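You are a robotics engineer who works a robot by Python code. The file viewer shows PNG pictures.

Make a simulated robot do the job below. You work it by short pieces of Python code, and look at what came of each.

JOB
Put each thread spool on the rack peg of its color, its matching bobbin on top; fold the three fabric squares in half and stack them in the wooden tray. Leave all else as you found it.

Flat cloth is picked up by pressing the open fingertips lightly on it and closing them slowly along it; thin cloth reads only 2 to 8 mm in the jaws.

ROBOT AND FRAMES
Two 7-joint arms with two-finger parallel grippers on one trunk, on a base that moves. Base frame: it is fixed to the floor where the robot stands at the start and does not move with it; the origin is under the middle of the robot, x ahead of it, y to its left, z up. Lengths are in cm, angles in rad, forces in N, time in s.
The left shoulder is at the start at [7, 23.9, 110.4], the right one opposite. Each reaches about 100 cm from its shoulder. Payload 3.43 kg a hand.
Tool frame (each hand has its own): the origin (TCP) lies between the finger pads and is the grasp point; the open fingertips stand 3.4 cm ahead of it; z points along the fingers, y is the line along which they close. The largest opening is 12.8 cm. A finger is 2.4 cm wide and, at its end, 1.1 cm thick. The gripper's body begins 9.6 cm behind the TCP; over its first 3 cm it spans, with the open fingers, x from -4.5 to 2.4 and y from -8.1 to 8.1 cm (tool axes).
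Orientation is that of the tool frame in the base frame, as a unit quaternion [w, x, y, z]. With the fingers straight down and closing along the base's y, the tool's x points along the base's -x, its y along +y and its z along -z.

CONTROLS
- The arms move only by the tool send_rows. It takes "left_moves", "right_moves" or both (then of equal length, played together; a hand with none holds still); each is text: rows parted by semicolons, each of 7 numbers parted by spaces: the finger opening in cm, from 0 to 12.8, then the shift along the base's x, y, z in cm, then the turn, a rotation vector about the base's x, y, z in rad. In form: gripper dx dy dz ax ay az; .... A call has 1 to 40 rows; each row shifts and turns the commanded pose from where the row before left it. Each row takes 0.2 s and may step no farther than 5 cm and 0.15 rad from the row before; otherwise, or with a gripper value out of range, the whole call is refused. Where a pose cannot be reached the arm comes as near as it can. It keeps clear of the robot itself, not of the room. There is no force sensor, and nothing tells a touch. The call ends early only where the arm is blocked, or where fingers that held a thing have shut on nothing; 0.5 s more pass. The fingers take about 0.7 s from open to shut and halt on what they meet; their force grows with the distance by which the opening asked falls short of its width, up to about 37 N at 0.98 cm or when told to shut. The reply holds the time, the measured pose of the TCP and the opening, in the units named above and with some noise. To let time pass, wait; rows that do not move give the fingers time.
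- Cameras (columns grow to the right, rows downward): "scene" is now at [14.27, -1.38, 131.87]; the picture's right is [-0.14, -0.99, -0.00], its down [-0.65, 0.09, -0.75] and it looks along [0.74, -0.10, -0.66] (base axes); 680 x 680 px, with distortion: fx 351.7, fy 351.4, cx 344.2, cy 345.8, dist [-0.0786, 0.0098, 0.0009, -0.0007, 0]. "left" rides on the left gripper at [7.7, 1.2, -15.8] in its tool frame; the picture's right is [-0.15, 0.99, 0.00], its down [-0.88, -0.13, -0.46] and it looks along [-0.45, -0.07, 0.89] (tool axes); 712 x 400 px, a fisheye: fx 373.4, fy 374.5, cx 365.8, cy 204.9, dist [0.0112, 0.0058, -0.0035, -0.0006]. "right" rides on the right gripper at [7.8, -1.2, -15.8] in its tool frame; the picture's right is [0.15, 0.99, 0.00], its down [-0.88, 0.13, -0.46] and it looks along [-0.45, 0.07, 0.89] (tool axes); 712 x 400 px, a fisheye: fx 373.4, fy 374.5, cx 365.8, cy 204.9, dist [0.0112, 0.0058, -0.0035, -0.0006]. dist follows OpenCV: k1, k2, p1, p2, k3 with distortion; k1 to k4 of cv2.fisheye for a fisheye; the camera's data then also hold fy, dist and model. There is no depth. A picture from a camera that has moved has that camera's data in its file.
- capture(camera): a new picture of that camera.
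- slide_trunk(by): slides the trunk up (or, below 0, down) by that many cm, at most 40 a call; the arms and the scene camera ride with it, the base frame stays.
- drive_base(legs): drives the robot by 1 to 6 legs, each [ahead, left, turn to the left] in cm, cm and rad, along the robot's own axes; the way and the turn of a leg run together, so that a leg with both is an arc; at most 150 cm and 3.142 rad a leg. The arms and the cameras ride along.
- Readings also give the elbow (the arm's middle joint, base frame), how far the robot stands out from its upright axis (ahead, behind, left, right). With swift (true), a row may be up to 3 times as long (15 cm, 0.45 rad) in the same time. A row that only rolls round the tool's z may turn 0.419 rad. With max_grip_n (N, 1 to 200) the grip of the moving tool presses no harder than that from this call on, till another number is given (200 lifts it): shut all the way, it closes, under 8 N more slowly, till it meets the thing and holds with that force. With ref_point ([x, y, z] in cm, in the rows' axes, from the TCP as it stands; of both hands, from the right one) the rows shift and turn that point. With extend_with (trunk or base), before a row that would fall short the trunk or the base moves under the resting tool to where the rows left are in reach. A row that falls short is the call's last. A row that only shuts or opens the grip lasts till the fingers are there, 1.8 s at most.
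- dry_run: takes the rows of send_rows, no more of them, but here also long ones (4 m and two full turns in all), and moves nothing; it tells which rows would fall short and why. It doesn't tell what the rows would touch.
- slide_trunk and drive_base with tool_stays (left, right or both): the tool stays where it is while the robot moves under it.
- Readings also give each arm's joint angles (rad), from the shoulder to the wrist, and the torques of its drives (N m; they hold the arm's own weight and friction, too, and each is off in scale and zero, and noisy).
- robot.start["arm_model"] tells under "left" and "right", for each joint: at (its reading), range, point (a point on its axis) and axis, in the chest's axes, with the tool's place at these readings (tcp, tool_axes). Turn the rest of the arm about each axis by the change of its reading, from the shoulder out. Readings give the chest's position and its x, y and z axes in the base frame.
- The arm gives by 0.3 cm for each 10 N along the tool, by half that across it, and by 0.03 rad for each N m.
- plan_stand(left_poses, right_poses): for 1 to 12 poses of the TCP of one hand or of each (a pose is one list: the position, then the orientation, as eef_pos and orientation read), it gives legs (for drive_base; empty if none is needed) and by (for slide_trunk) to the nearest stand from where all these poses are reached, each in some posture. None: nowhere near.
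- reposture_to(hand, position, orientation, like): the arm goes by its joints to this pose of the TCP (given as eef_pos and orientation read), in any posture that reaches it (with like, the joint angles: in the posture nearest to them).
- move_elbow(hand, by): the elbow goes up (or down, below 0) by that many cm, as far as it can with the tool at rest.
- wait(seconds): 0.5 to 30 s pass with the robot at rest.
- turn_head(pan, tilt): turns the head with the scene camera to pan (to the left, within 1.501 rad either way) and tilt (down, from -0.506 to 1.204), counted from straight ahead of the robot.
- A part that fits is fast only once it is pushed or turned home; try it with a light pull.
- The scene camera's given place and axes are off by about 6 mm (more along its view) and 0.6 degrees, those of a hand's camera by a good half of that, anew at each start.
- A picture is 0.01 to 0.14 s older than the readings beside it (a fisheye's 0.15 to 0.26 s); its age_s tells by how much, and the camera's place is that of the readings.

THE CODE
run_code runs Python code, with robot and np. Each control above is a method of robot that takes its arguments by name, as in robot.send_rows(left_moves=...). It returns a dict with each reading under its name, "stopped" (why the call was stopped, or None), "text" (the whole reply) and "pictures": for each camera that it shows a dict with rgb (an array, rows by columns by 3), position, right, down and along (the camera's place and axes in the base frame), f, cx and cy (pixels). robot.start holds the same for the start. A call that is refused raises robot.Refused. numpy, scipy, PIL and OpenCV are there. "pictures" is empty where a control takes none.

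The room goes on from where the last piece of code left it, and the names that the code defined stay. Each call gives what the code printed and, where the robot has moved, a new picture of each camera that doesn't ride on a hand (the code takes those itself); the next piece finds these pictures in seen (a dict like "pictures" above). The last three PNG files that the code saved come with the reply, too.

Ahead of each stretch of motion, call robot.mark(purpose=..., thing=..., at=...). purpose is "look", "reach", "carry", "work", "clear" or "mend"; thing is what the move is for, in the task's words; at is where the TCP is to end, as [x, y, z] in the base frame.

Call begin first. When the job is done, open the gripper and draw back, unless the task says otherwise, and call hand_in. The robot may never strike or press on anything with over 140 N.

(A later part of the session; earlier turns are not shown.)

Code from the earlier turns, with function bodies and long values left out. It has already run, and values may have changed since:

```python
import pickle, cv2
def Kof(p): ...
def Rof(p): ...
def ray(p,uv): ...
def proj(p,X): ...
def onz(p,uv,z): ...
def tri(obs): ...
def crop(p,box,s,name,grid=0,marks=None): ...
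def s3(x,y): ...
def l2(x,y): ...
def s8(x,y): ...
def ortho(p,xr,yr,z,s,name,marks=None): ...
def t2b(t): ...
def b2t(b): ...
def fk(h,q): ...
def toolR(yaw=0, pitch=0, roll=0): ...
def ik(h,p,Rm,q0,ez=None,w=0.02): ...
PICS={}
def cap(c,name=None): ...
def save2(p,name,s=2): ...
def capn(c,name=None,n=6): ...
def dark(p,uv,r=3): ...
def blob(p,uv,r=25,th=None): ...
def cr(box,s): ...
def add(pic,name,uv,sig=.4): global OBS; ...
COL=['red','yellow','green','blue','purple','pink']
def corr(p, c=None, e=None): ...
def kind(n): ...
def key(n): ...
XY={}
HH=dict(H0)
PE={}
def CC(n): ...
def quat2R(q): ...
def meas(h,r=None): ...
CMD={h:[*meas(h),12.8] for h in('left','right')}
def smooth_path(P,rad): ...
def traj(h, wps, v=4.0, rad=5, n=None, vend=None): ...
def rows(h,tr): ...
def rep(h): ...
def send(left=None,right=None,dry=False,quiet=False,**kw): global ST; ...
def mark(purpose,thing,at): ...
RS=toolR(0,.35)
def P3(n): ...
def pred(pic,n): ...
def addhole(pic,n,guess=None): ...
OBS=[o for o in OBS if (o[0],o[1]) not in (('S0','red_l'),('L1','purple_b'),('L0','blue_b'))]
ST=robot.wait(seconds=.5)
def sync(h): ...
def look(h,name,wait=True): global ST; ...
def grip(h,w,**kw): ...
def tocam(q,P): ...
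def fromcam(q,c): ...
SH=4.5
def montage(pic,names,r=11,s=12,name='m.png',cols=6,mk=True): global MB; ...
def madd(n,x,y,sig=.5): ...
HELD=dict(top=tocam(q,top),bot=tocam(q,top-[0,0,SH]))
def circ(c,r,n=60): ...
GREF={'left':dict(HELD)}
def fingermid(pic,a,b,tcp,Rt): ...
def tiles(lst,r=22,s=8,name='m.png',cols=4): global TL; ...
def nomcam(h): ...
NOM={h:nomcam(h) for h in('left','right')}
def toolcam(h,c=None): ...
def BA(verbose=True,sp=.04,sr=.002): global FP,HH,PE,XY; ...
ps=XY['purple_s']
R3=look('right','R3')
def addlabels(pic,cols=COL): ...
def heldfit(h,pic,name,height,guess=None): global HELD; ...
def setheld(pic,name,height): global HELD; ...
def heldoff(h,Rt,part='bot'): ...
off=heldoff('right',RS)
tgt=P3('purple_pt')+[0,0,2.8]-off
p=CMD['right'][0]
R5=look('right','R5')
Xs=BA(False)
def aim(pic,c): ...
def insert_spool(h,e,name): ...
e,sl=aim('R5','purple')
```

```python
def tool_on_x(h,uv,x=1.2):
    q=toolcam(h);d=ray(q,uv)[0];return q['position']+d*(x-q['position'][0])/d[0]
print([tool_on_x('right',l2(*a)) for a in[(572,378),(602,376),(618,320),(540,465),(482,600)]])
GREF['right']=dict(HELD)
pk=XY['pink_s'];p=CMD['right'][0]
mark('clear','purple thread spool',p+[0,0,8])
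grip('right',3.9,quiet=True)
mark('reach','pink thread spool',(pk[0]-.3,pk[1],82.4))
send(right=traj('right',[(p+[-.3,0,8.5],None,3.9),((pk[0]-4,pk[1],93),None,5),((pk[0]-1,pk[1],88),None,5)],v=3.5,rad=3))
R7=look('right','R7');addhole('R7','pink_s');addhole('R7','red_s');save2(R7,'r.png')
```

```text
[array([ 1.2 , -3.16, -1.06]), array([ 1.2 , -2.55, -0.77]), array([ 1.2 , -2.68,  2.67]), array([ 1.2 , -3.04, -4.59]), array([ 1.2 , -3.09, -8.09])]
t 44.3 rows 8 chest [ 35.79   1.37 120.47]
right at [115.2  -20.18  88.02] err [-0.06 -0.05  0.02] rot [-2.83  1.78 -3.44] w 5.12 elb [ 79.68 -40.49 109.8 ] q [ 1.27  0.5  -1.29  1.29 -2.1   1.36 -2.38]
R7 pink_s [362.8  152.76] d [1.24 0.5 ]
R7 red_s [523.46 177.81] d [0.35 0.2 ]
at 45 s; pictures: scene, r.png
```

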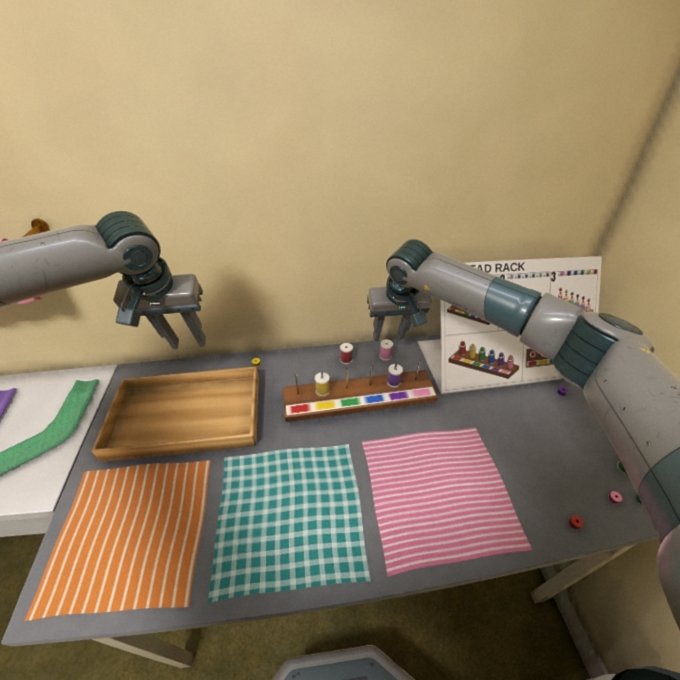

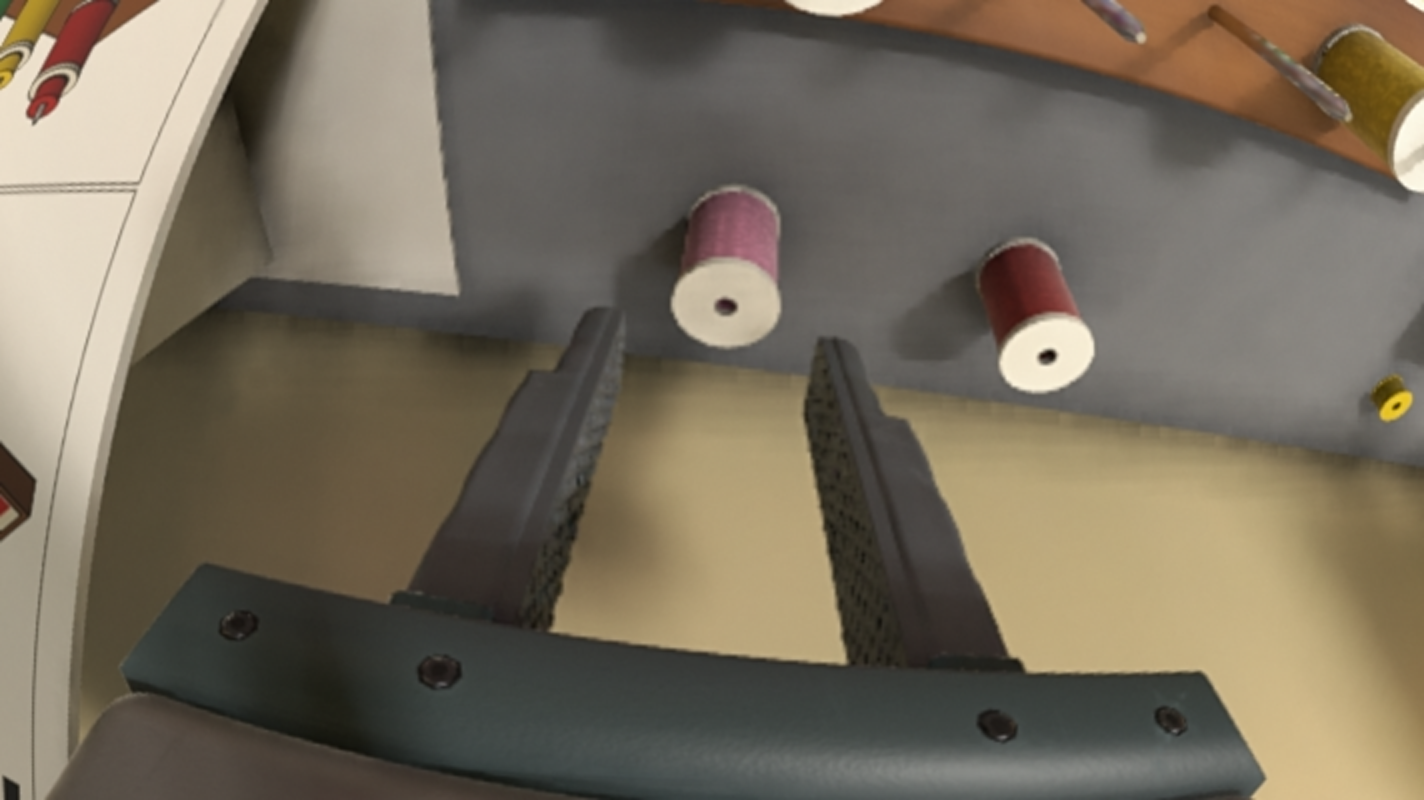

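```python
NP=[10]
def nm(h): NP[0]+=1;return h[0].upper()+str(NP[0])
def pick_spool(h,c,Rt,extra=(),labels=()):
    s=P3(c+'_s');g=s-Rt@np.array([-.24,0,.18])
    send(**{h:traj(h,[(g+[0,0,3]-.3*np.array([Rt[0,2],Rt[1,2],0])/.34,Rt),(g,Rt)],v=2.2,rad=2)},quiet=True)
    grip(h,0,max_grip_n=14)
    n=nm(h);look(h,n,False);heldfit(h,n,c+'2_s',SH)
    for x in extra: addhole(n,x)
    if labels: addlabels(n,labels)
    BA(False);setheld(n,c+'2_s',SH);HELD['pic']=n;HELD['name']=c+'2_s';print('moved',XY[c+'2_s']-XY[c+'_s']);return n
def over_peg(h,c,via,Rt,up=2.8,thing='thread spool',v=4,rad=5):
    off=heldoff(h,Rt);tgt=P3(c+'_pt')+[0,0,up]-off;p=CMD[h][0]
    mark('carry',c+' '+thing,P3(c+'_pb')-off+([0,0,4.5] if thing=='bobbin' else 0))
    send(**{h:traj(h,via(p,tgt)+[(tgt,Rt)],v=v,rad=rad)})
    n=nm(h);p=look(h,n);save2(p,'r.png');addlabels(n);BA(False)
    montage(n,[k+'_pt' for k in COL],s=11);print(n);aim(n,c);return n
BA(False)
pick_spool('right','pink',RS,extra=['red_s'])
n=over_peg('right','pink',lambda p,t:[(p+[-.5,0,t[2]-p[2]+.8],)],RS,v=3.5,rad=4)
```

```text
b 78.96(0.12) c 77.97(0.13) l 79.99(0.10) pb 80.07(0.10) pt 86.64(0.10) s 82.33(0.10) tr 81.65(0.43)
t 48.6 rows 1 chest [ 35.77   1.37 120.43]
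right at [115.95 -20.07  82.35] err [-0.01  0.03 -0.07] rot [-5.14  1.93 -1.83] w 3.12 elb [ 79.48 -38.95 107.  ] q [ 1.2   0.46 -1.3   1.19 -2.15  1.28 -2.41]
R11 red_s [551.88 240.36] d [0.82 0.78]
b 78.97(0.12) c 77.97(0.13) l 80.00(0.10) pb 80.07(0.10) pt 86.64(0.10) s 82.35(0.10) tr 81.65(0.43)
held top in tool [-0.35  0.05  0.13] uv [356.05 216.71]
moved [0.07 0.01]
t 51.0 rows 9 chest [ 35.75   1.33 120.42]
right at [104.81 -24.97  93.89] err [-0.07  0.01 -0.06] rot [ 0.81 -2.77 -2.67] w 3.12 elb [ 74.03 -50.12 111.6 ] q [ 1.27  0.76 -1.23  1.76 -2.05  1.52 -2.21]
b 78.97(0.12) c 77.97(0.13) l 80.00(0.10) pb 80.07(0.10) pt 86.64(0.10) s 82.34(0.10) tr 81.65(0.43)
R12
bot-peg [-0.05 -0.04  2.73] top-peg [-0.06 -0.06  7.23] slip px [-0.09 -0.2 ]
at 52 s; pictures: scene, r.png, m.png
```

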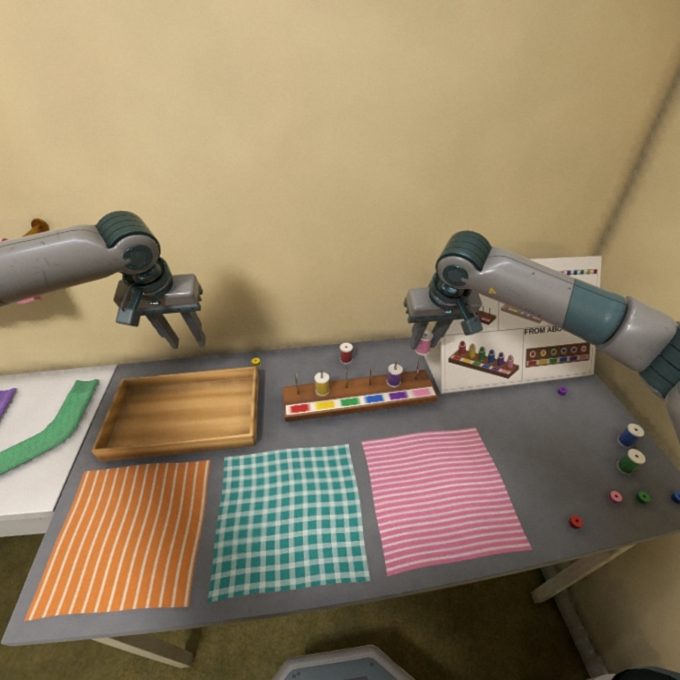

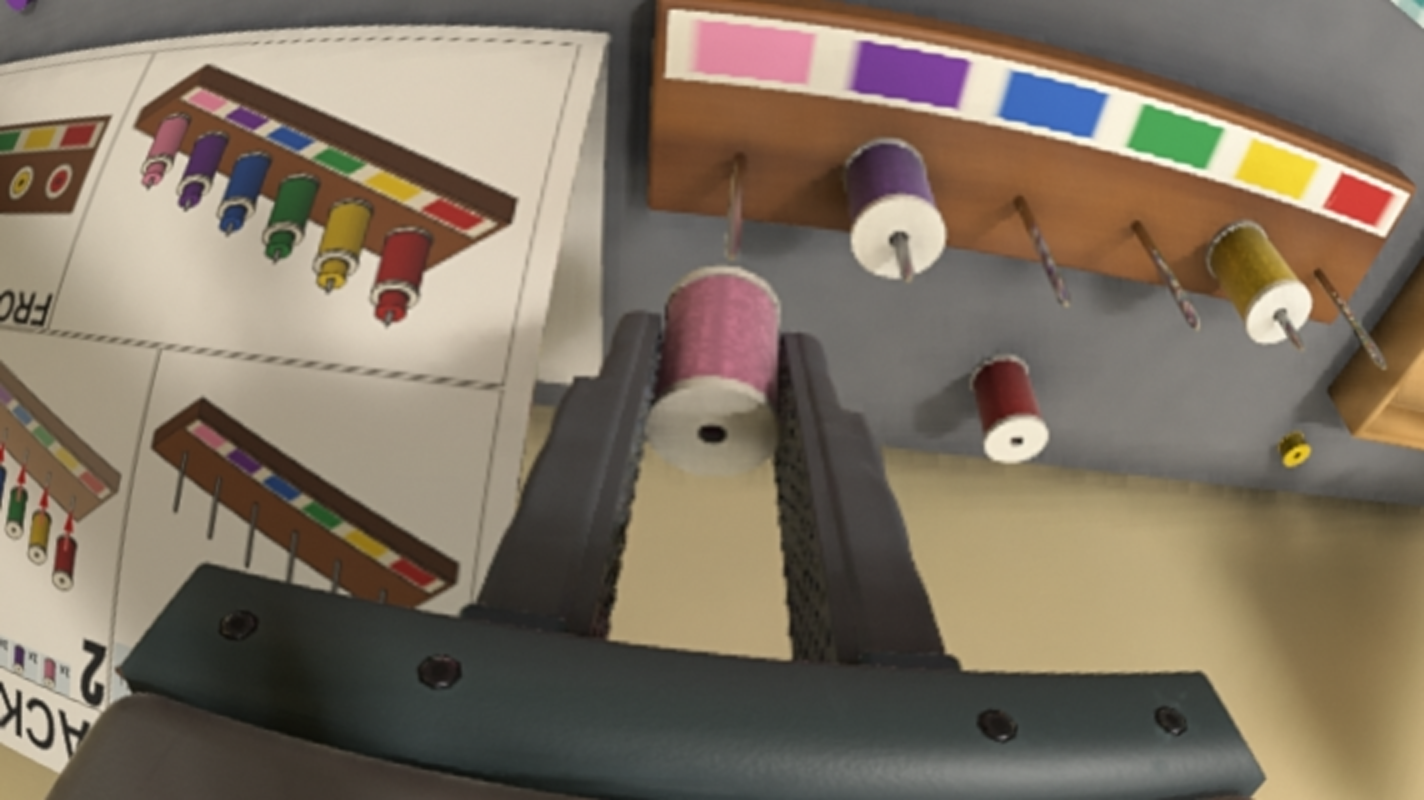

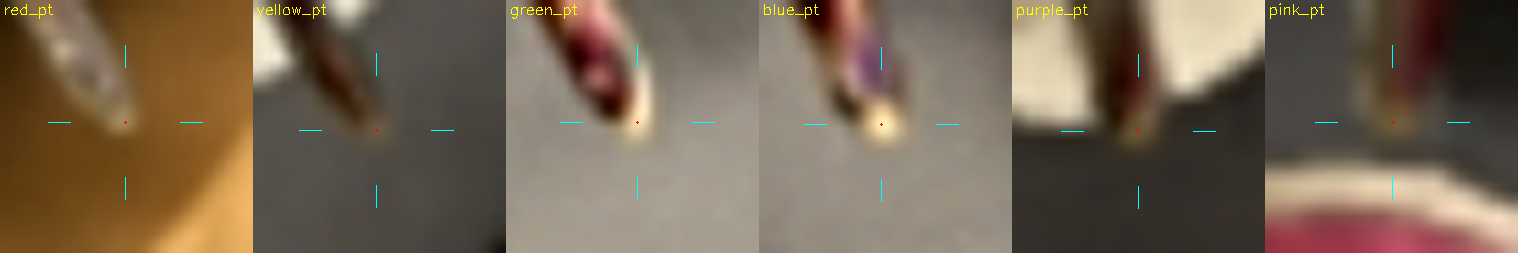

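```python
e,sl=aim(n,'pink')
print(insert_spool('right',e,nm('right')))
```

```text
bot-peg [-0.05 -0.04  2.73] top-peg [-0.06 -0.06  7.23] slip px [-0.09 -0.2 ]
slip [-0.11 -0.18]
t 55.2 rows 6 chest [ 35.74   1.32 120.42]
right at [104.89 -24.97  84.67] err [-0.03 -0.03 -0.08] rot [ 0.95 -0.8  -2.64] w 3.12 elb [ 73.01 -49.48 107.4 ] q [ 1.15  0.75 -1.29  1.7  -2.16  1.38 -2.21]
True
at 55 s; pictures: scene, l2.png
```

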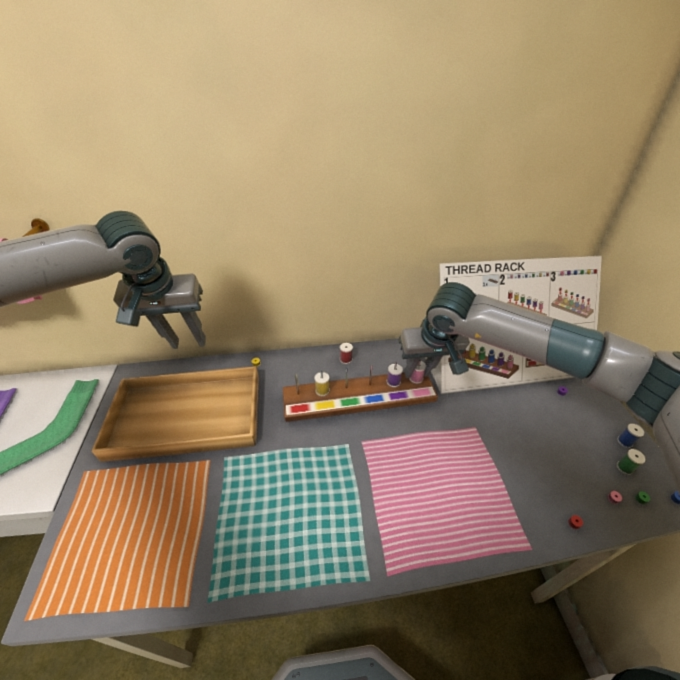

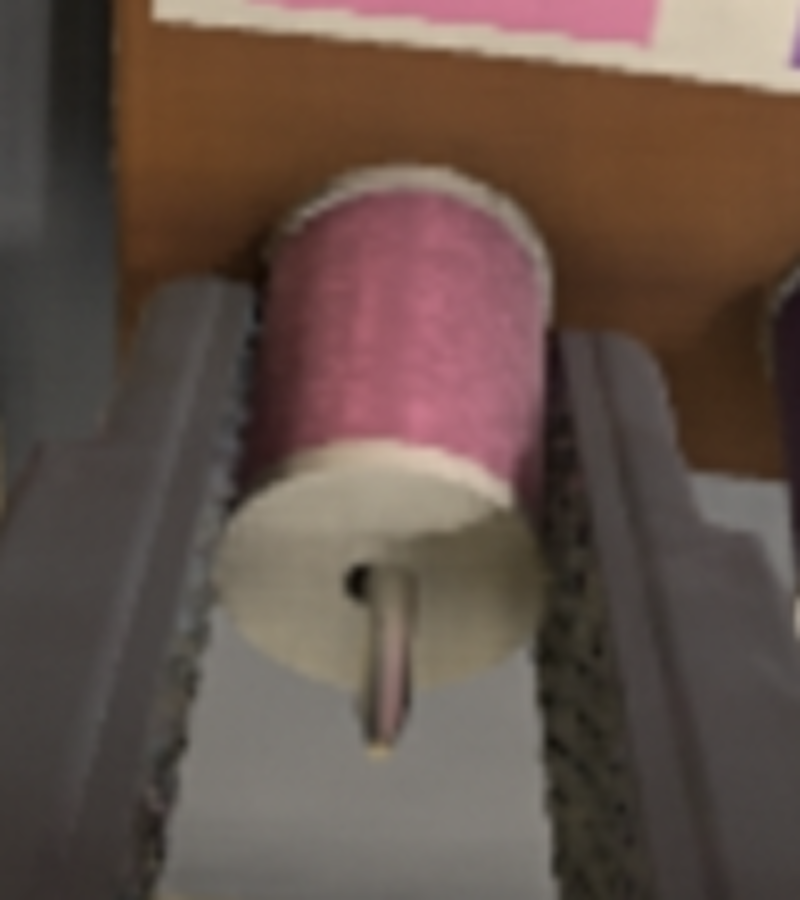

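```python
def release(h,c,w,thing='thread spool'):
    p=CMD[h][0];mark('clear',c+' '+thing,p+[0,0,8]);grip(h,w,quiet=True);return p
p=release('right','pink',3.9)
s=XY['red_s'];mark('reach','red thread spool',(s[0]-.3,s[1],82.4))
send(right=traj('right',[(p+[-.3,0,8.7],None,3.9),((s[0]-4,s[1]-2,93.2),None,5),((s[0]-1,s[1],88),None,5)],v=3.5,rad=3))
n=nm('right');look('right',n);addhole(n,'red_s');addhole(n,'yellow_b');BA(False)
pick_spool('right','red',RS,extra=['yellow_b'])
n=over_peg('right','red',lambda p,t:[(p+[-.5,.3,t[2]-p[2]+.8],)],RS,v=3.5,rad=4)
```

```text
t 58.5 rows 11 chest [ 35.8    1.42 120.53]
right at [115.17  -9.58  88.  ] err [-0.06  0.05 -0.  ] rot [-2.48  1.75 -5.41] w 5.04 elb [ 82.28 -33.18 109.5 ] q [ 1.28  0.32 -1.31  1.23 -2.16  1.41 -2.26]
R14 red_s [360.65 152.49] d [0.63 0.36]
R14 yellow_b [629.32 185.49] d [0.13 0.3 ]
b 78.96(0.11) c 77.96(0.13) l 80.00(0.10) pb 80.07(0.10) pt 86.64(0.10) s 82.35(0.10) tr 81.65(0.43)
t 63.5 rows 1 chest [ 35.79   1.42 120.53]
right at [115.88  -9.64  82.39] err [-0.06 -0.03 -0.04] rot [-4.79  1.91 -3.79] w 3.08 elb [ 81.86 -31.81 107.1 ] q [ 1.23  0.29 -1.34  1.13 -2.19  1.31 -2.29]
R15 yellow_b [653.71 221.01] d [ -8.47 -10.52]
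b 78.92(0.11) c 77.96(0.13) l 79.99(0.10) pb 80.06(0.10) pt 86.63(0.10) s 82.34(0.10) tr 81.64(0.43)
held top in tool [-0.47  0.06  0.39] uv [356.05 216.26]
moved [0.27 0.39]
t 66.3 rows 11 chest [ 35.78   1.45 120.47]
right at [103.61   3.11  94.  ] err [-0.05 -0.01 -0.14] rot [-5.7   3.94  2.13] w 3.08 elb [ 83.56 -28.2  110.8 ] q [ 1.32  0.2  -1.32  1.57 -2.16  1.67 -1.88]
b 78.93(0.11) c 77.98(0.12) l 80.01(0.10) pb 80.07(0.10) pt 86.65(0.10) s 82.35(0.10) tr 81.67(0.43)
R16
bot-peg [-0.13 -0.01  2.71] top-peg [-0.12  0.13  7.21] slip px [-0.2  -0.12]
at 67 s; pictures: scene, r.png, m.png
```

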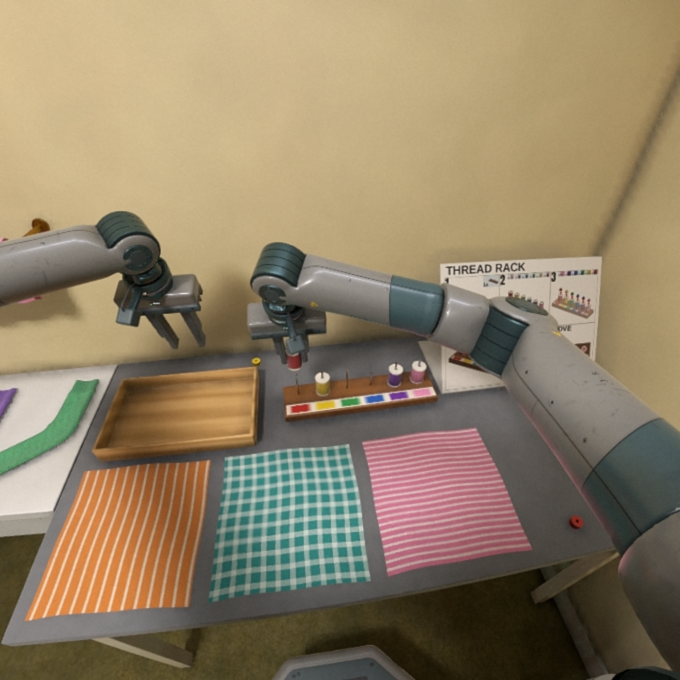

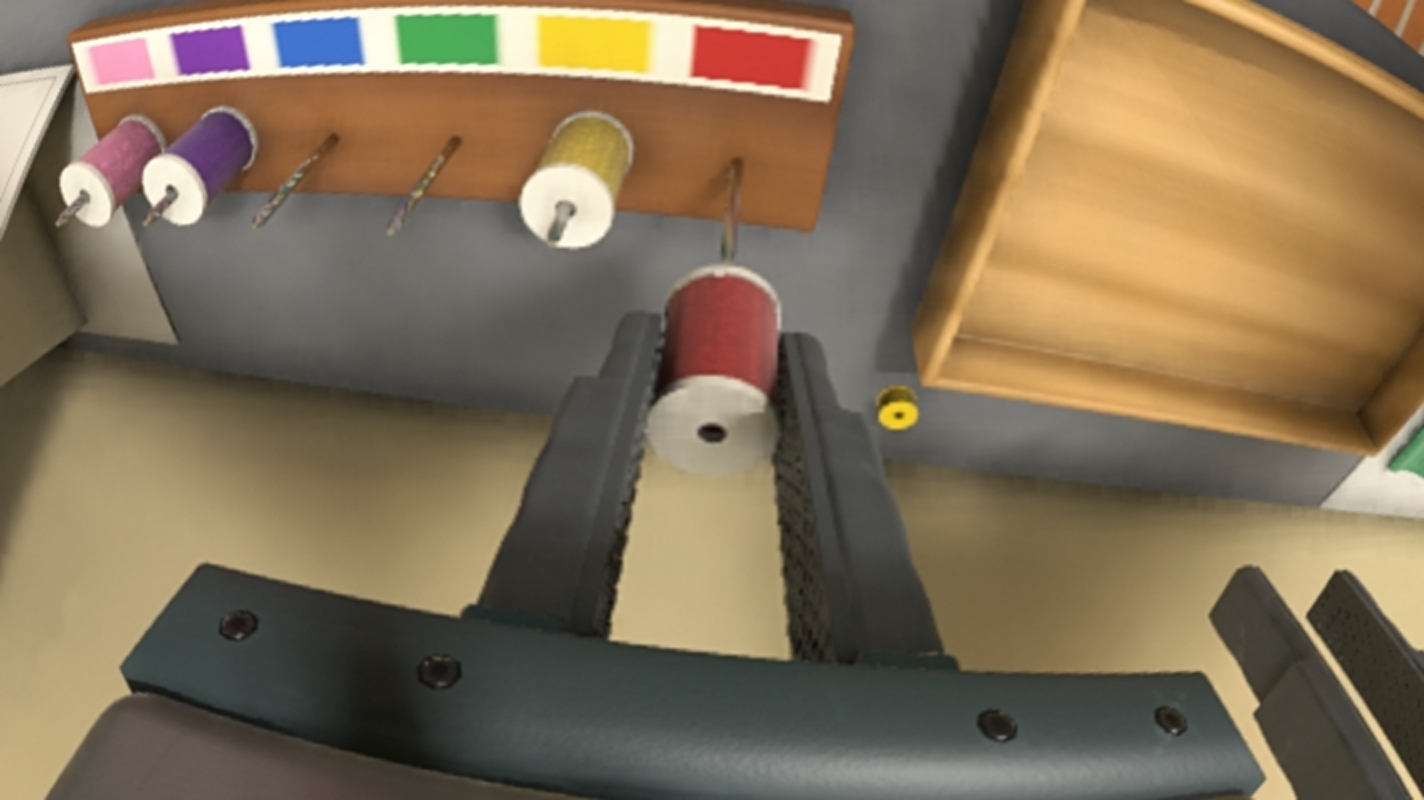

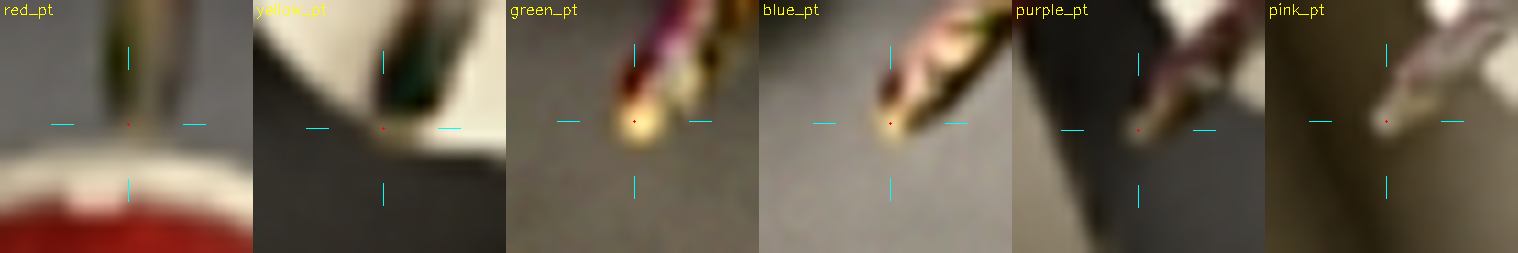

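```python
OBS=[o for o in OBS if (o[0],o[1])!=('R15','yellow_b')];PE['R15']=np.zeros(6)
_addhole=addhole
def addhole(pic,n,guess=None,lim=3):
    global OBS
    _addhole(pic,n,guess)
    o=[o for o in OBS if o[0]==pic and o[1]==n][0]
    if guess is None and np.linalg.norm(o[2]-pred(pic,n))>lim: OBS=[x for x in OBS if x is not o];print('  dropped')
for k,a in {'red_pt':(137,131),'green_pt':(638,122),'blue_pt':(891,124),'purple_pt':(1138,131),'pink_pt':(1385,122),'yellow_pt':(392,134)}.items(): madd(k,*a,.45)
addhole(n,'yellow_b')
BA(False);BA(False);setheld('R15','red2_s',SH);print(XY['red2_s']-XY['red_s'])
e,sl=aim(n,'red')
```

```text
R16 yellow_b [448.99 207.26] d [0.27 1.03]
b 78.99(0.11) c 77.99(0.13) l 80.02(0.10) pb 80.08(0.10) pt 86.65(0.10) s 82.36(0.10) tr 81.67(0.43)
b 78.99(0.11) c 77.99(0.13) l 80.02(0.10) pb 80.08(0.10) pt 86.65(0.10) s 82.36(0.10) tr 81.67(0.43)
held top in tool [-0.32  0.04  0.17] uv [356.05 216.26]
[ 0.03 -0.03]
bot-peg [-0.31  0.08  2.84] top-peg [-0.31  0.08  7.34] slip px [-0.2  -0.11]
at 67 s; pictures: none, as the robot has not moved
```

```python
def insert_spool(h,e,name):
    p0=CMD[h][0]-e;r=.42*373/np.linalg.norm(HELD['top'])
    send(**{h:traj(h,[(p0+[0,0,1.2],),(p0+[0,0,-1.0],)],v=1.1,rad=.5)},quiet=True)
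    p=cap(h);d=dark(p,HELD['uv'],r)-HELD['uv'];print('slip',d)
    if np.linalg.norm(d)>1.5: save2(p,'l2.png');return False
    send(**{h:traj(h,[(p0+[0,0,HH['pb']-HH['pt']+.15],)],v=1.8)})
    p=look(h,name,False);crop(p,(280,100,440,280),5,'l2.png');return True
print(insert_spool('right',e,nm('right')))
for c in('green','blue'):
    s=XY[c+'_s'];c0=b2t(ST['chest position'])
    for yaw in(0,-.3,-.5):
        q,er,P=ik('right',np.array([s[0],s[1],82.4])-c0,toolR(yaw,.35),np.array([.92,1.35,-1.27,2.03,-2.11,1.06,-2.35]));print(c,s,yaw,round(er,2),q,P[3]+c0,P[5]+c0)
```

```text
slip [-0.21 -0.12]
t 70.5 rows 6 chest [ 35.77   1.46 120.44]
right at [103.91   3.01  84.76] err [-0.06 -0.03 -0.11] rot [-2.06 -0.6   2.91] w 3.08 elb [ 82.15 -28.21 105.7 ] q [ 1.2   0.2  -1.39  1.51 -2.27  1.54 -1.89]
True
green [ 76.88 -62.15] 0 0.0 [ 0.85  1.71 -1.42  1.9  -1.79  0.67 -2.84] [ 40.51 -65.22 122.85] [ 68.79 -62.16 104.57]
green [ 76.88 -62.15] -0.3 0.0 [ 0.85  1.7  -1.41  1.96 -2.    0.75 -2.35] [ 41.   -65.25 122.48] [ 69.15 -59.76 104.57]
green [ 76.88 -62.15] -0.5 0.0 [ 0.85  1.68 -1.41  1.98 -2.09  0.84 -2.08] [ 41.63 -65.29 121.94] [ 69.78 -58.28 104.57]
blue [ 82.48 -66.7 ] 0 0.16 [-0.32  1.71 -0.31  1.68 -1.57  0.59 -2.99] [ 46.8  -64.94 124.14] [ 74.32 -66.07 104.53]
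blue [ 82.48 -66.7 ] -0.3 0.0 [ 0.87  1.59 -1.33  1.72 -1.83  0.8  -2.58] [ 44.55 -65.26 119.75] [ 74.76 -64.31 104.57]
blue [ 82.48 -66.7 ] -0.5 0.0 [ 0.87  1.58 -1.33  1.75 -1.94  0.87 -2.3 ] [ 45.07 -65.22 119.36] [ 75.39 -62.82 104.57]
at 71 s; pictures: scene, l2.png
```

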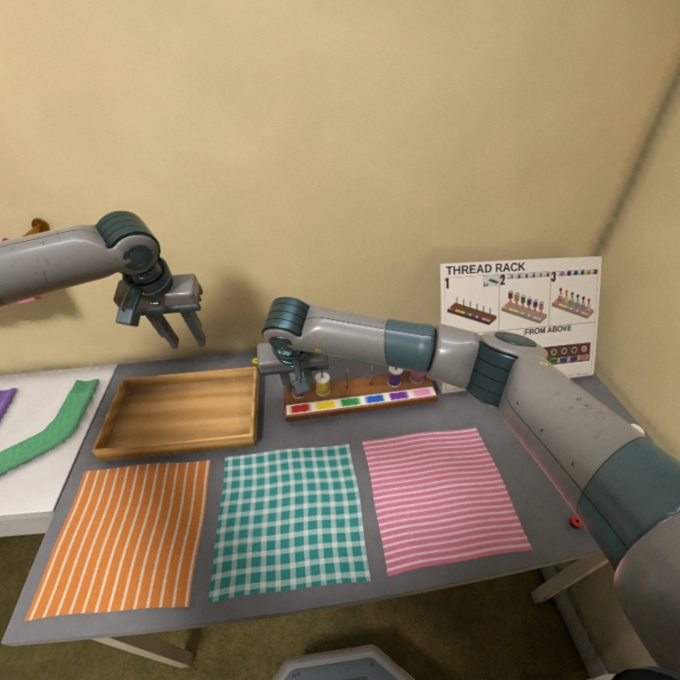

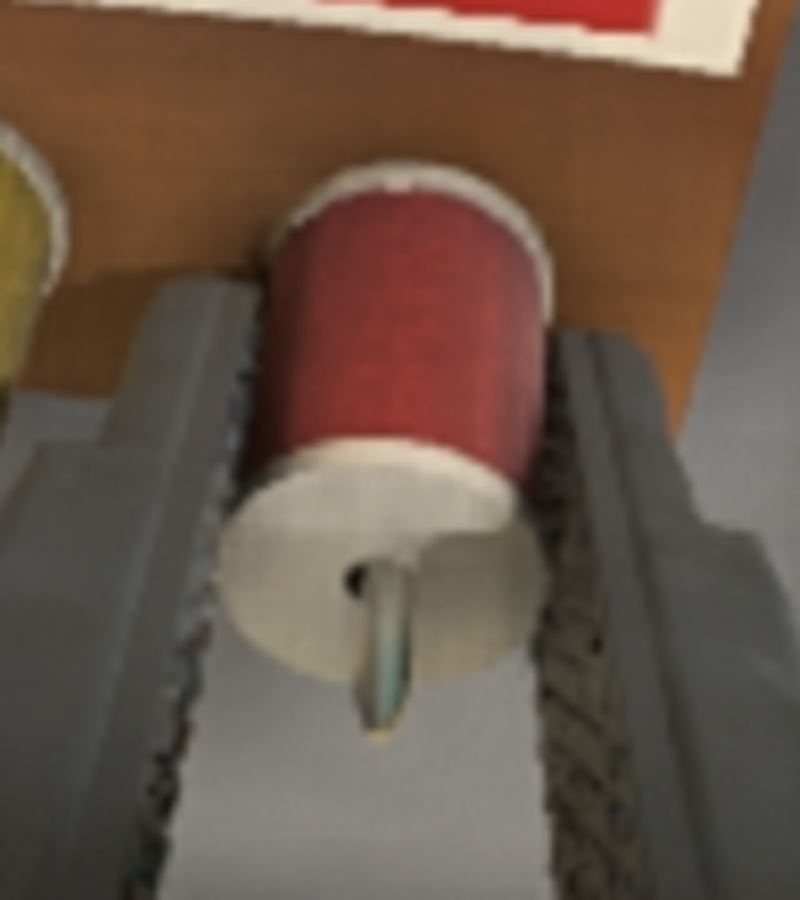

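```python
RY=toolR(-.4,.35)
def pre(s,Rt,up=6.5): 
    d=np.array([Rt[0,2],Rt[1,2],0]);return np.array(s)+[0,0,up]-1.3*d/np.linalg.norm(d)
s=P3('green_s');p=CMD['right'][0]
tr=traj('right',[(p+[-.8,0,8.7],None,3.9),(pre(s,RY)+[3,6,4],RY,5),(pre(s,RY),RY,5)],v=4.2,rad=5)
r=send(right=tr,dry=True)
if 'every row' in r['text']:
    p=release('right','red',3.9);mark('reach','green thread spool',s)
    send(right=traj('right',[(p+[-.8,0,8.7],None,3.9),(pre(s,RY)+[3,6,4],RY,5),(pre(s,RY),RY,5)],v=4.2,rad=5))
    n=nm('right');q=look('right',n);save2(q,'r.png');print(ST['stands out'])
    for k in('green_s','blue_s'): addhole(n,k,lim=6)
    print(pred(n,'purple_b'),pred(n,'blue_b'),pred(n,'green_b'))
```

```text
21 rows: every row is in reach
t 76.7 rows 21 chest [ 35.56   1.19 120.52]
right at [ 75.65 -61.58  88.74] err [-0.03  0.07 -0.12] rot [2.17 0.56 0.48] w 4.88 elb [ 37.67 -65.16 124.8 ] q [ 0.93  1.78 -1.34  2.08 -1.95  0.91 -2.26]
[74.0, 30.0, 56.0, 73.0]
R18 green_s [359.02 147.65] d [-1.69 -0.5 ]
R18 blue_s [320.87 216.88] d [-1.32 -0.59]
[430.43 278.15] [236.    37.14] [356.47  23.69]
at 77 s; pictures: scene, r.png
```

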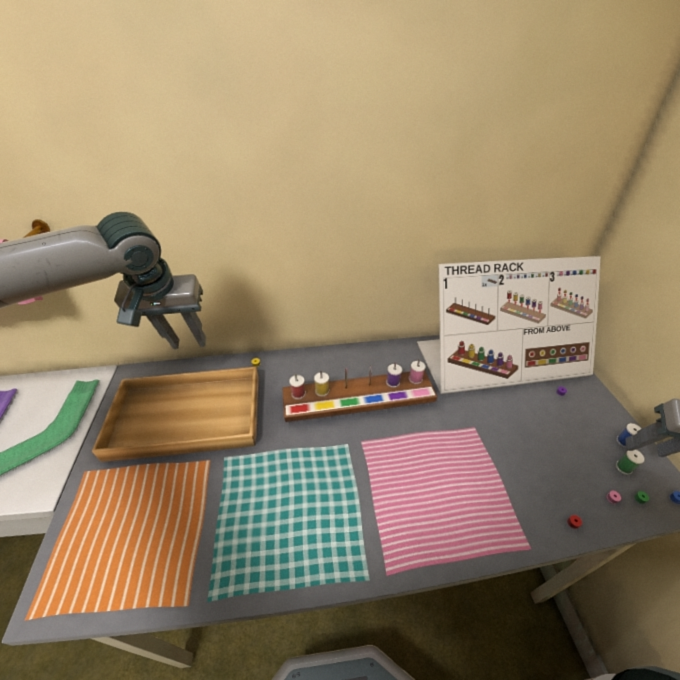

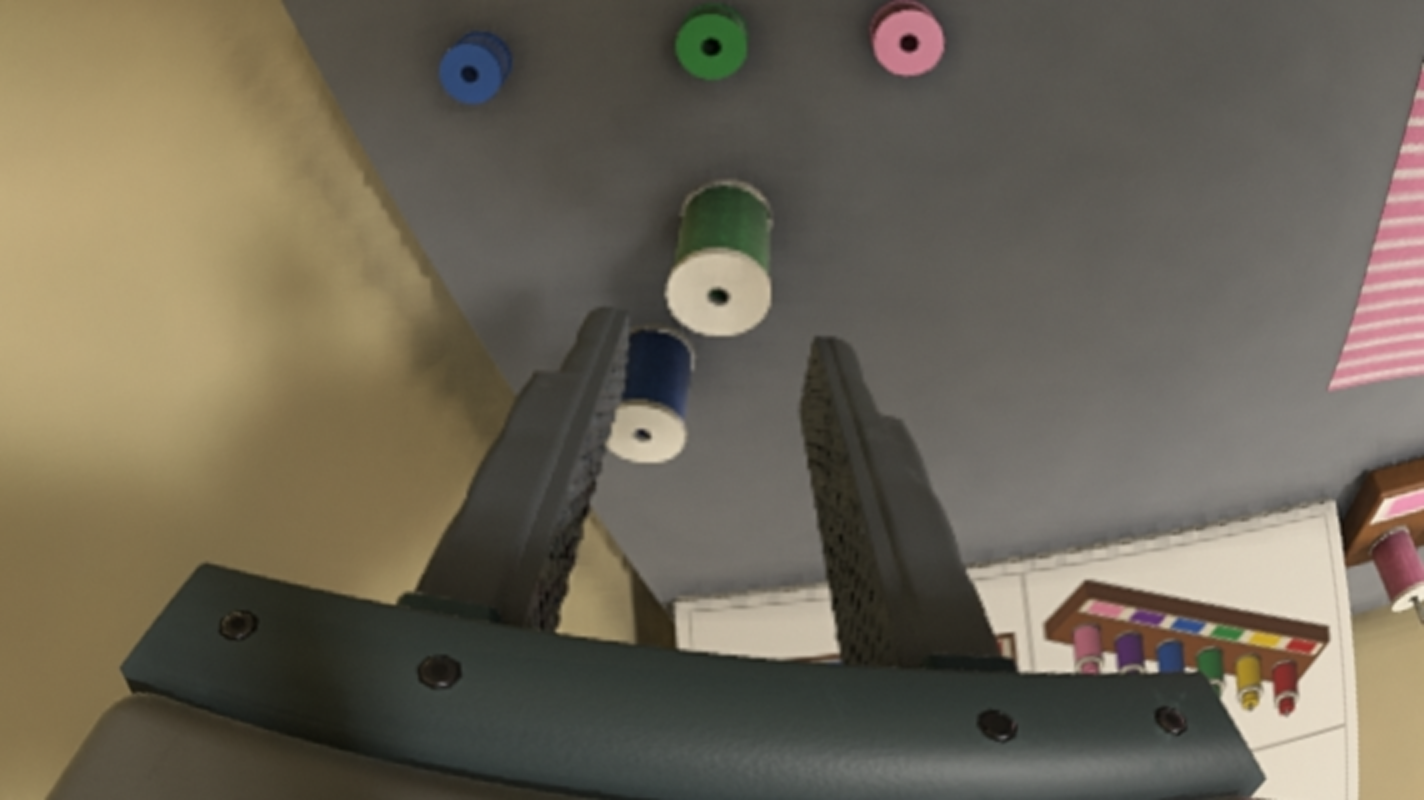

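```python
for k in('blue_b','green_b','pink_b'): addhole(n,k,lim=5)
add(n,'pinkFR',l2(1329,390),1)
BA(False)
pick_spool('right','green',RY,extra=['blue_s'])
n=over_peg('right','green',lambda p,t:[(p+[0,1.5,9.5],RY),(t+[-5,-8,1],RS)],RS,v=4.2,rad=6)
```

```text
R18 blue_b [234.42  36.61] d [-1.58 -0.53]
R18 green_b [355.37  23.05] d [-1.1  -0.65]
R18 pink_b [454.12  21.15] d [-1.   -0.74]
b 79.00(0.11) c 78.00(0.12) l 80.02(0.10) pb 80.07(0.10) pt 86.65(0.10) s 82.35(0.10) tr 81.67(0.43)
t 81.0 rows 1 chest [ 35.57   1.19 120.52]
right at [ 76.51 -62.04  82.34] err [-0.05  0.05 -0.1 ] rot [0.27 1.08 0.13] w 3.12 elb [ 40.66 -65.47 122.4 ] q [ 0.86  1.7  -1.42  2.   -2.07  0.8  -2.19]
R19 blue_s [306.32 283.5 ] d [-4.65 -2.28]
  dropped
b 79.00(0.11) c 78.00(0.12) l 80.02(0.10) pb 80.07(0.10) pt 86.65(0.10) s 82.35(0.10) tr 81.67(0.43)
held top in tool [-0.28  0.03  0.09] uv [355.81 216.85]
moved [-0.03  0.  ]
t 85.6 rows 19 chest [ 35.76   1.39 120.53]
right at [104.25  -7.9   93.92] err [-0.02  0.22 -0.02] rot [-3.25 -4.47 -3.38] w 3.08 elb [ 81.04 -37.85 110.4 ] q [ 1.29  0.43 -1.28  1.71 -2.14  1.64 -1.97]
b 79.00(0.11) c 78.00(0.12) l 80.02(0.10) pb 80.08(0.10) pt 86.65(0.10) s 82.35(0.10) tr 81.68(0.43)
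R20
bot-peg [0.02 0.21 2.77] top-peg [0.01 0.22 7.27] slip px [0.32 0.01]
at 86 s; pictures: scene, r.png, m.png
```

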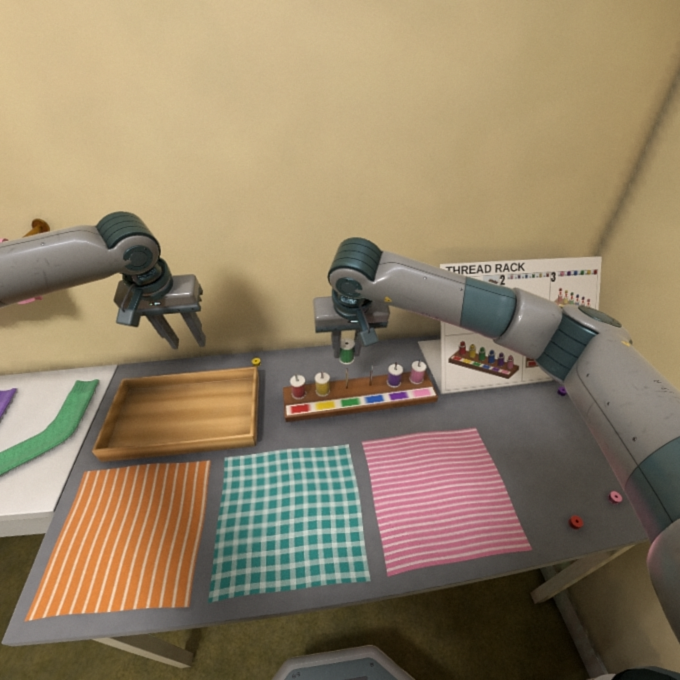

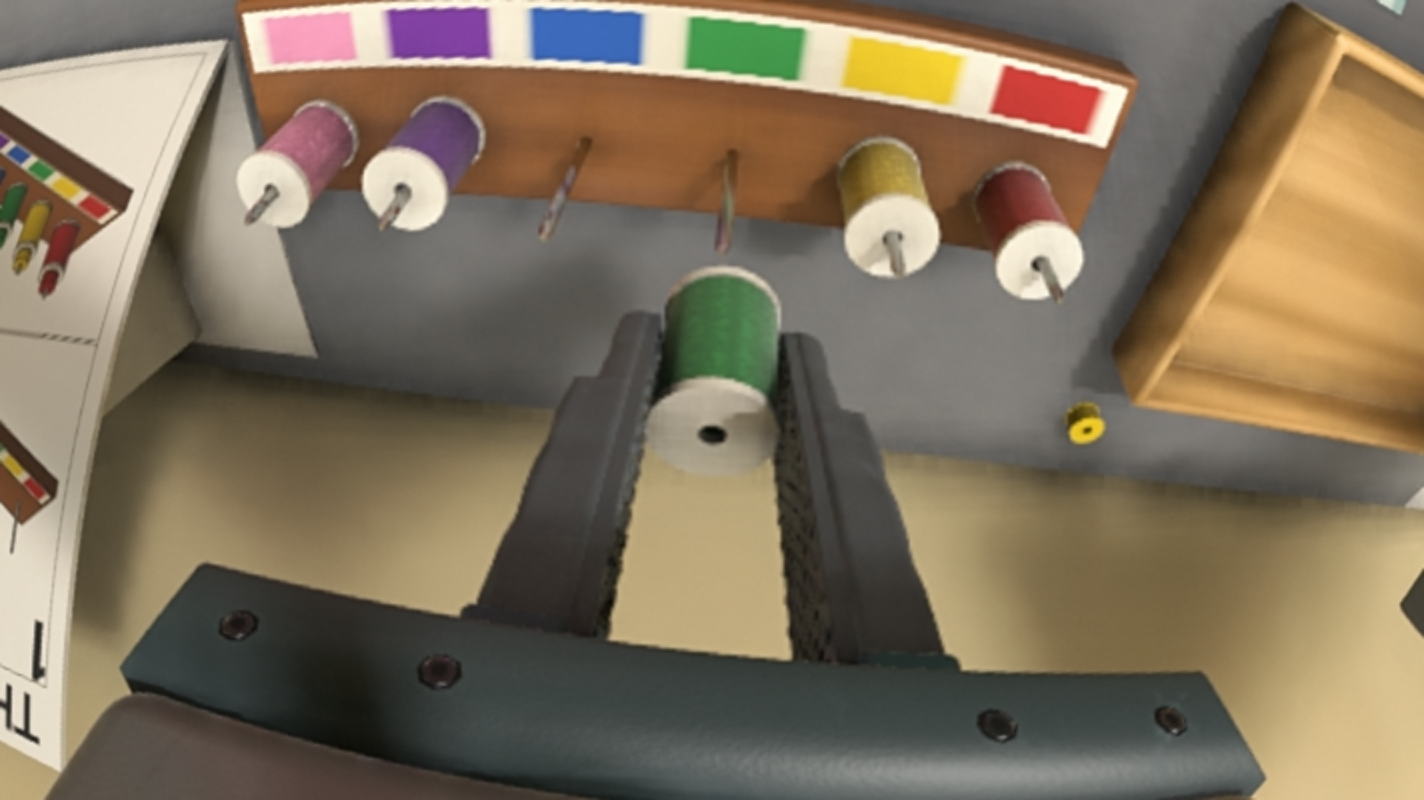

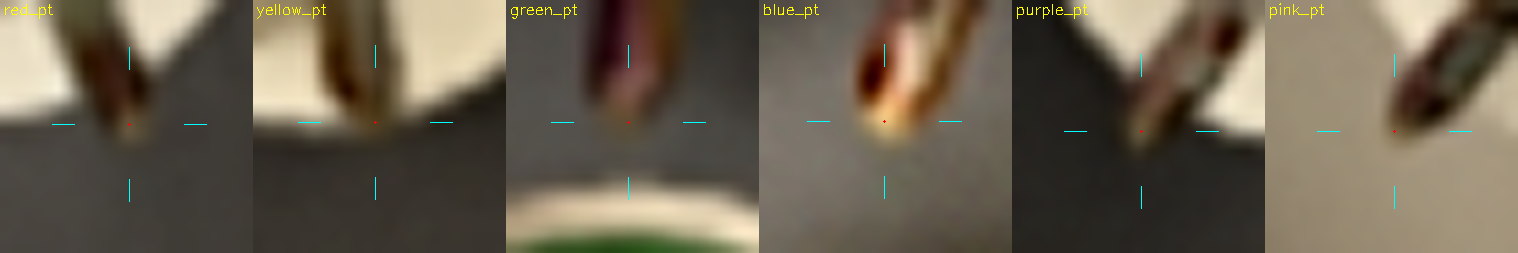

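```python
BIAS={'right':np.array([0,-.04,0]),'left':np.zeros(3)}
def descend(h,e,gap=.5):
    # e: bore bottom minus peg tip now. Returns commanded TCP for bore bottom at the tip
    e=e+BIAS[h];m0=meas(h)[0];want=m0-e;p0=CMD[h][0]-e
    send(**{h:traj(h,[(p0+[0,0,gap],)],v=1.2)},quiet=True)
    d=meas(h)[0]-(want+[0,0,gap]);print('residual',d)
    d[2]=0
    return p0-(d*.8 if np.linalg.norm(d)>.05 else 0)
def insert_spool(h,e,name):
    r=.42*373/np.linalg.norm(HELD['top']);p0=descend(h,e,.7)
    send(**{h:traj(h,[(p0+[0,0,.3],),(p0+[0,0,-1.0],)],v=.9,rad=.2)},quiet=True)
    p=cap(h);d=dark(p,HELD['uv'],r)-HELD['uv'];print('slip',d)
    if np.linalg.norm(d)>1.5: save2(p,'l2.png');return False
    send(**{h:traj(h,[(p0+[0,0,HH['pb']-HH['pt']+.15],)],v=1.8)})
    p=look(h,name,False);crop(p,(280,100,440,280),5,'l2.png');return True
e,sl=aim(n,'green')
print(insert_spool('right',e,nm('right')))
```

```text
bot-peg [0.02 0.21 2.77] top-peg [0.01 0.22 7.27] slip px [0.32 0.01]
residual [ 0.02 -0.03 -0.01]
slip [ 0.33 -0.02]
t 91.8 rows 6 chest [ 35.78   1.44 120.45]
right at [104.23  -8.17  84.67] err [-0.03  0.12 -0.07] rot [-0.73  3.61 -3.07] w 3.08 elb [ 79.43 -37.83 105.6 ] q [ 1.17  0.43 -1.34  1.66 -2.25  1.51 -1.98]
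True
at 92 s; pictures: scene, l2.png
```

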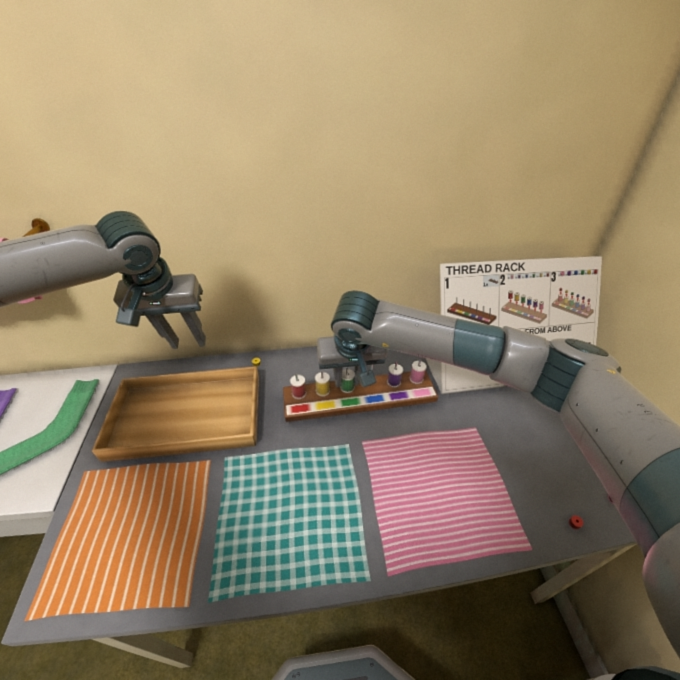

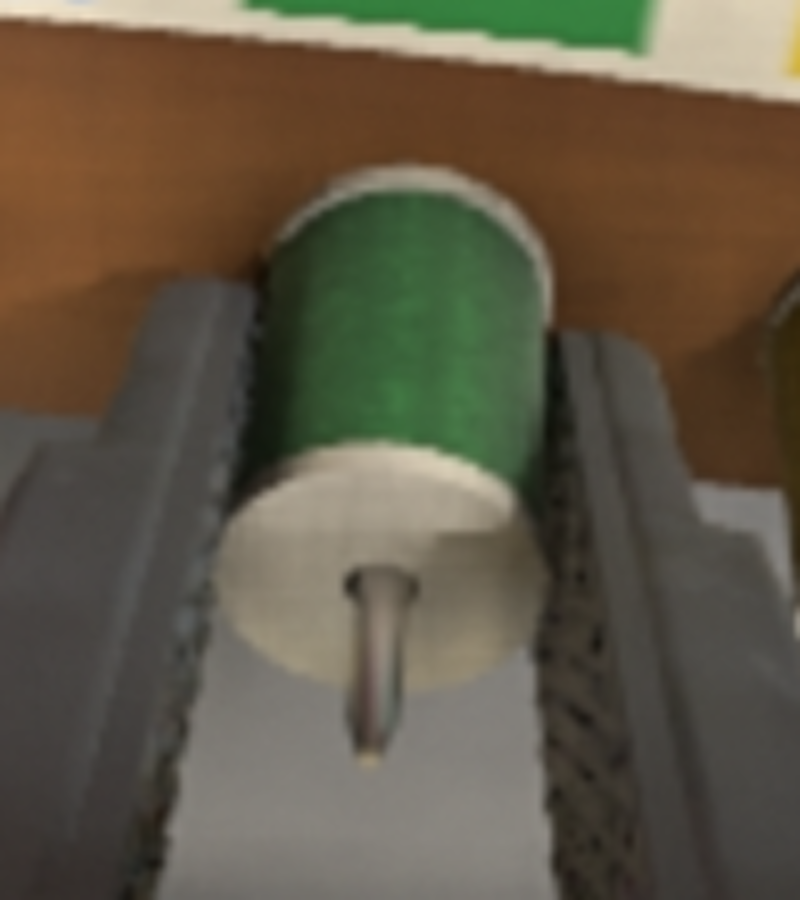

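```python
sync('right')
s=P3('blue_s')
p=release('right','green',3.9);mark('reach','blue thread spool',s)
send(right=traj('right',[(p+[-.8,0,8.7],None,3.9),(pre(s,RY)+[2,7,4],RY,5),(pre(s,RY),RY,5)],v=4.2,rad=5))
n=nm('right');q=look('right',n);save2(q,'l.png');print(ST['stands out'])
addhole(n,'blue_s',lim=5);addhole(n,'purple_b',lim=3);BA(False)
assert any(o[0]==n and o[1]=='blue_s' for o in OBS)
pick_spool('right','blue',RY)
n=over_peg('right','blue',lambda p,t:[(p+[0,1.5,9.5],RY),(t+[-6,-7,1],RS)],RS,v=4.2,rad=6)
```

```text
t 97.9 rows 19 chest [ 35.58   1.18 120.47]
right at [ 81.23 -66.28  88.79] err [ 0.01 -0.05 -0.06] rot [-5.62  0.65 -2.81] w 5.08 elb [ 41.66 -65.5  122.3 ] q [ 0.9   1.68 -1.23  1.85 -1.84  0.96 -2.44]
[74.0, 30.0, 56.0, 74.0]
R22 blue_s [361.95 147.07] d [-0.35 -0.29]
R22 purple_b [471.91 241.38] d [-0.07  0.03]
b 79.00(0.11) c 78.00(0.12) l 80.02(0.10) pb 80.08(0.10) pt 86.65(0.10) s 82.35(0.10) tr 81.68(0.43)
t 102.2 rows 1 chest [ 35.59   1.19 120.47]
right at [ 82.12 -66.67  82.36] err [-0.01 -0.04 -0.08] rot [ 1.12  2.89 -1.86] w 3.12 elb [ 44.18 -65.54 119.8 ] q [ 0.82  1.6  -1.28  1.76 -1.9   0.83 -2.41]
b 79.00(0.11) c 78.00(0.12) l 80.02(0.10) pb 80.08(0.10) pt 86.65(0.10) s 82.35(0.10) tr 81.68(0.43)
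held top in tool [-0.26  0.03  0.11] uv [355.89 216.45]
moved [ 0.   -0.09]
t 108.0 rows 18 chest [ 35.76   1.37 120.54]
right at [104.52 -13.77  93.94] err [ 0.03 -0.02 -0.03] rot [-2.41 -0.58  4.87] w 3.12 elb [ 78.91 -42.41 110.4 ] q [ 1.27  0.55 -1.25  1.75 -2.12  1.61 -2.05]
b 79.00(0.11) c 78.00(0.12) l 80.02(0.10) pb 80.07(0.10) pt 86.65(0.10) s 82.35(0.10) tr 81.68(0.43)
R24
bot-peg [ 0.04 -0.07  2.75] top-peg [ 0.04 -0.06  7.25] slip px [-0.09 -0.02]
at 109 s; pictures: scene, l.png, r.png, m.png
```

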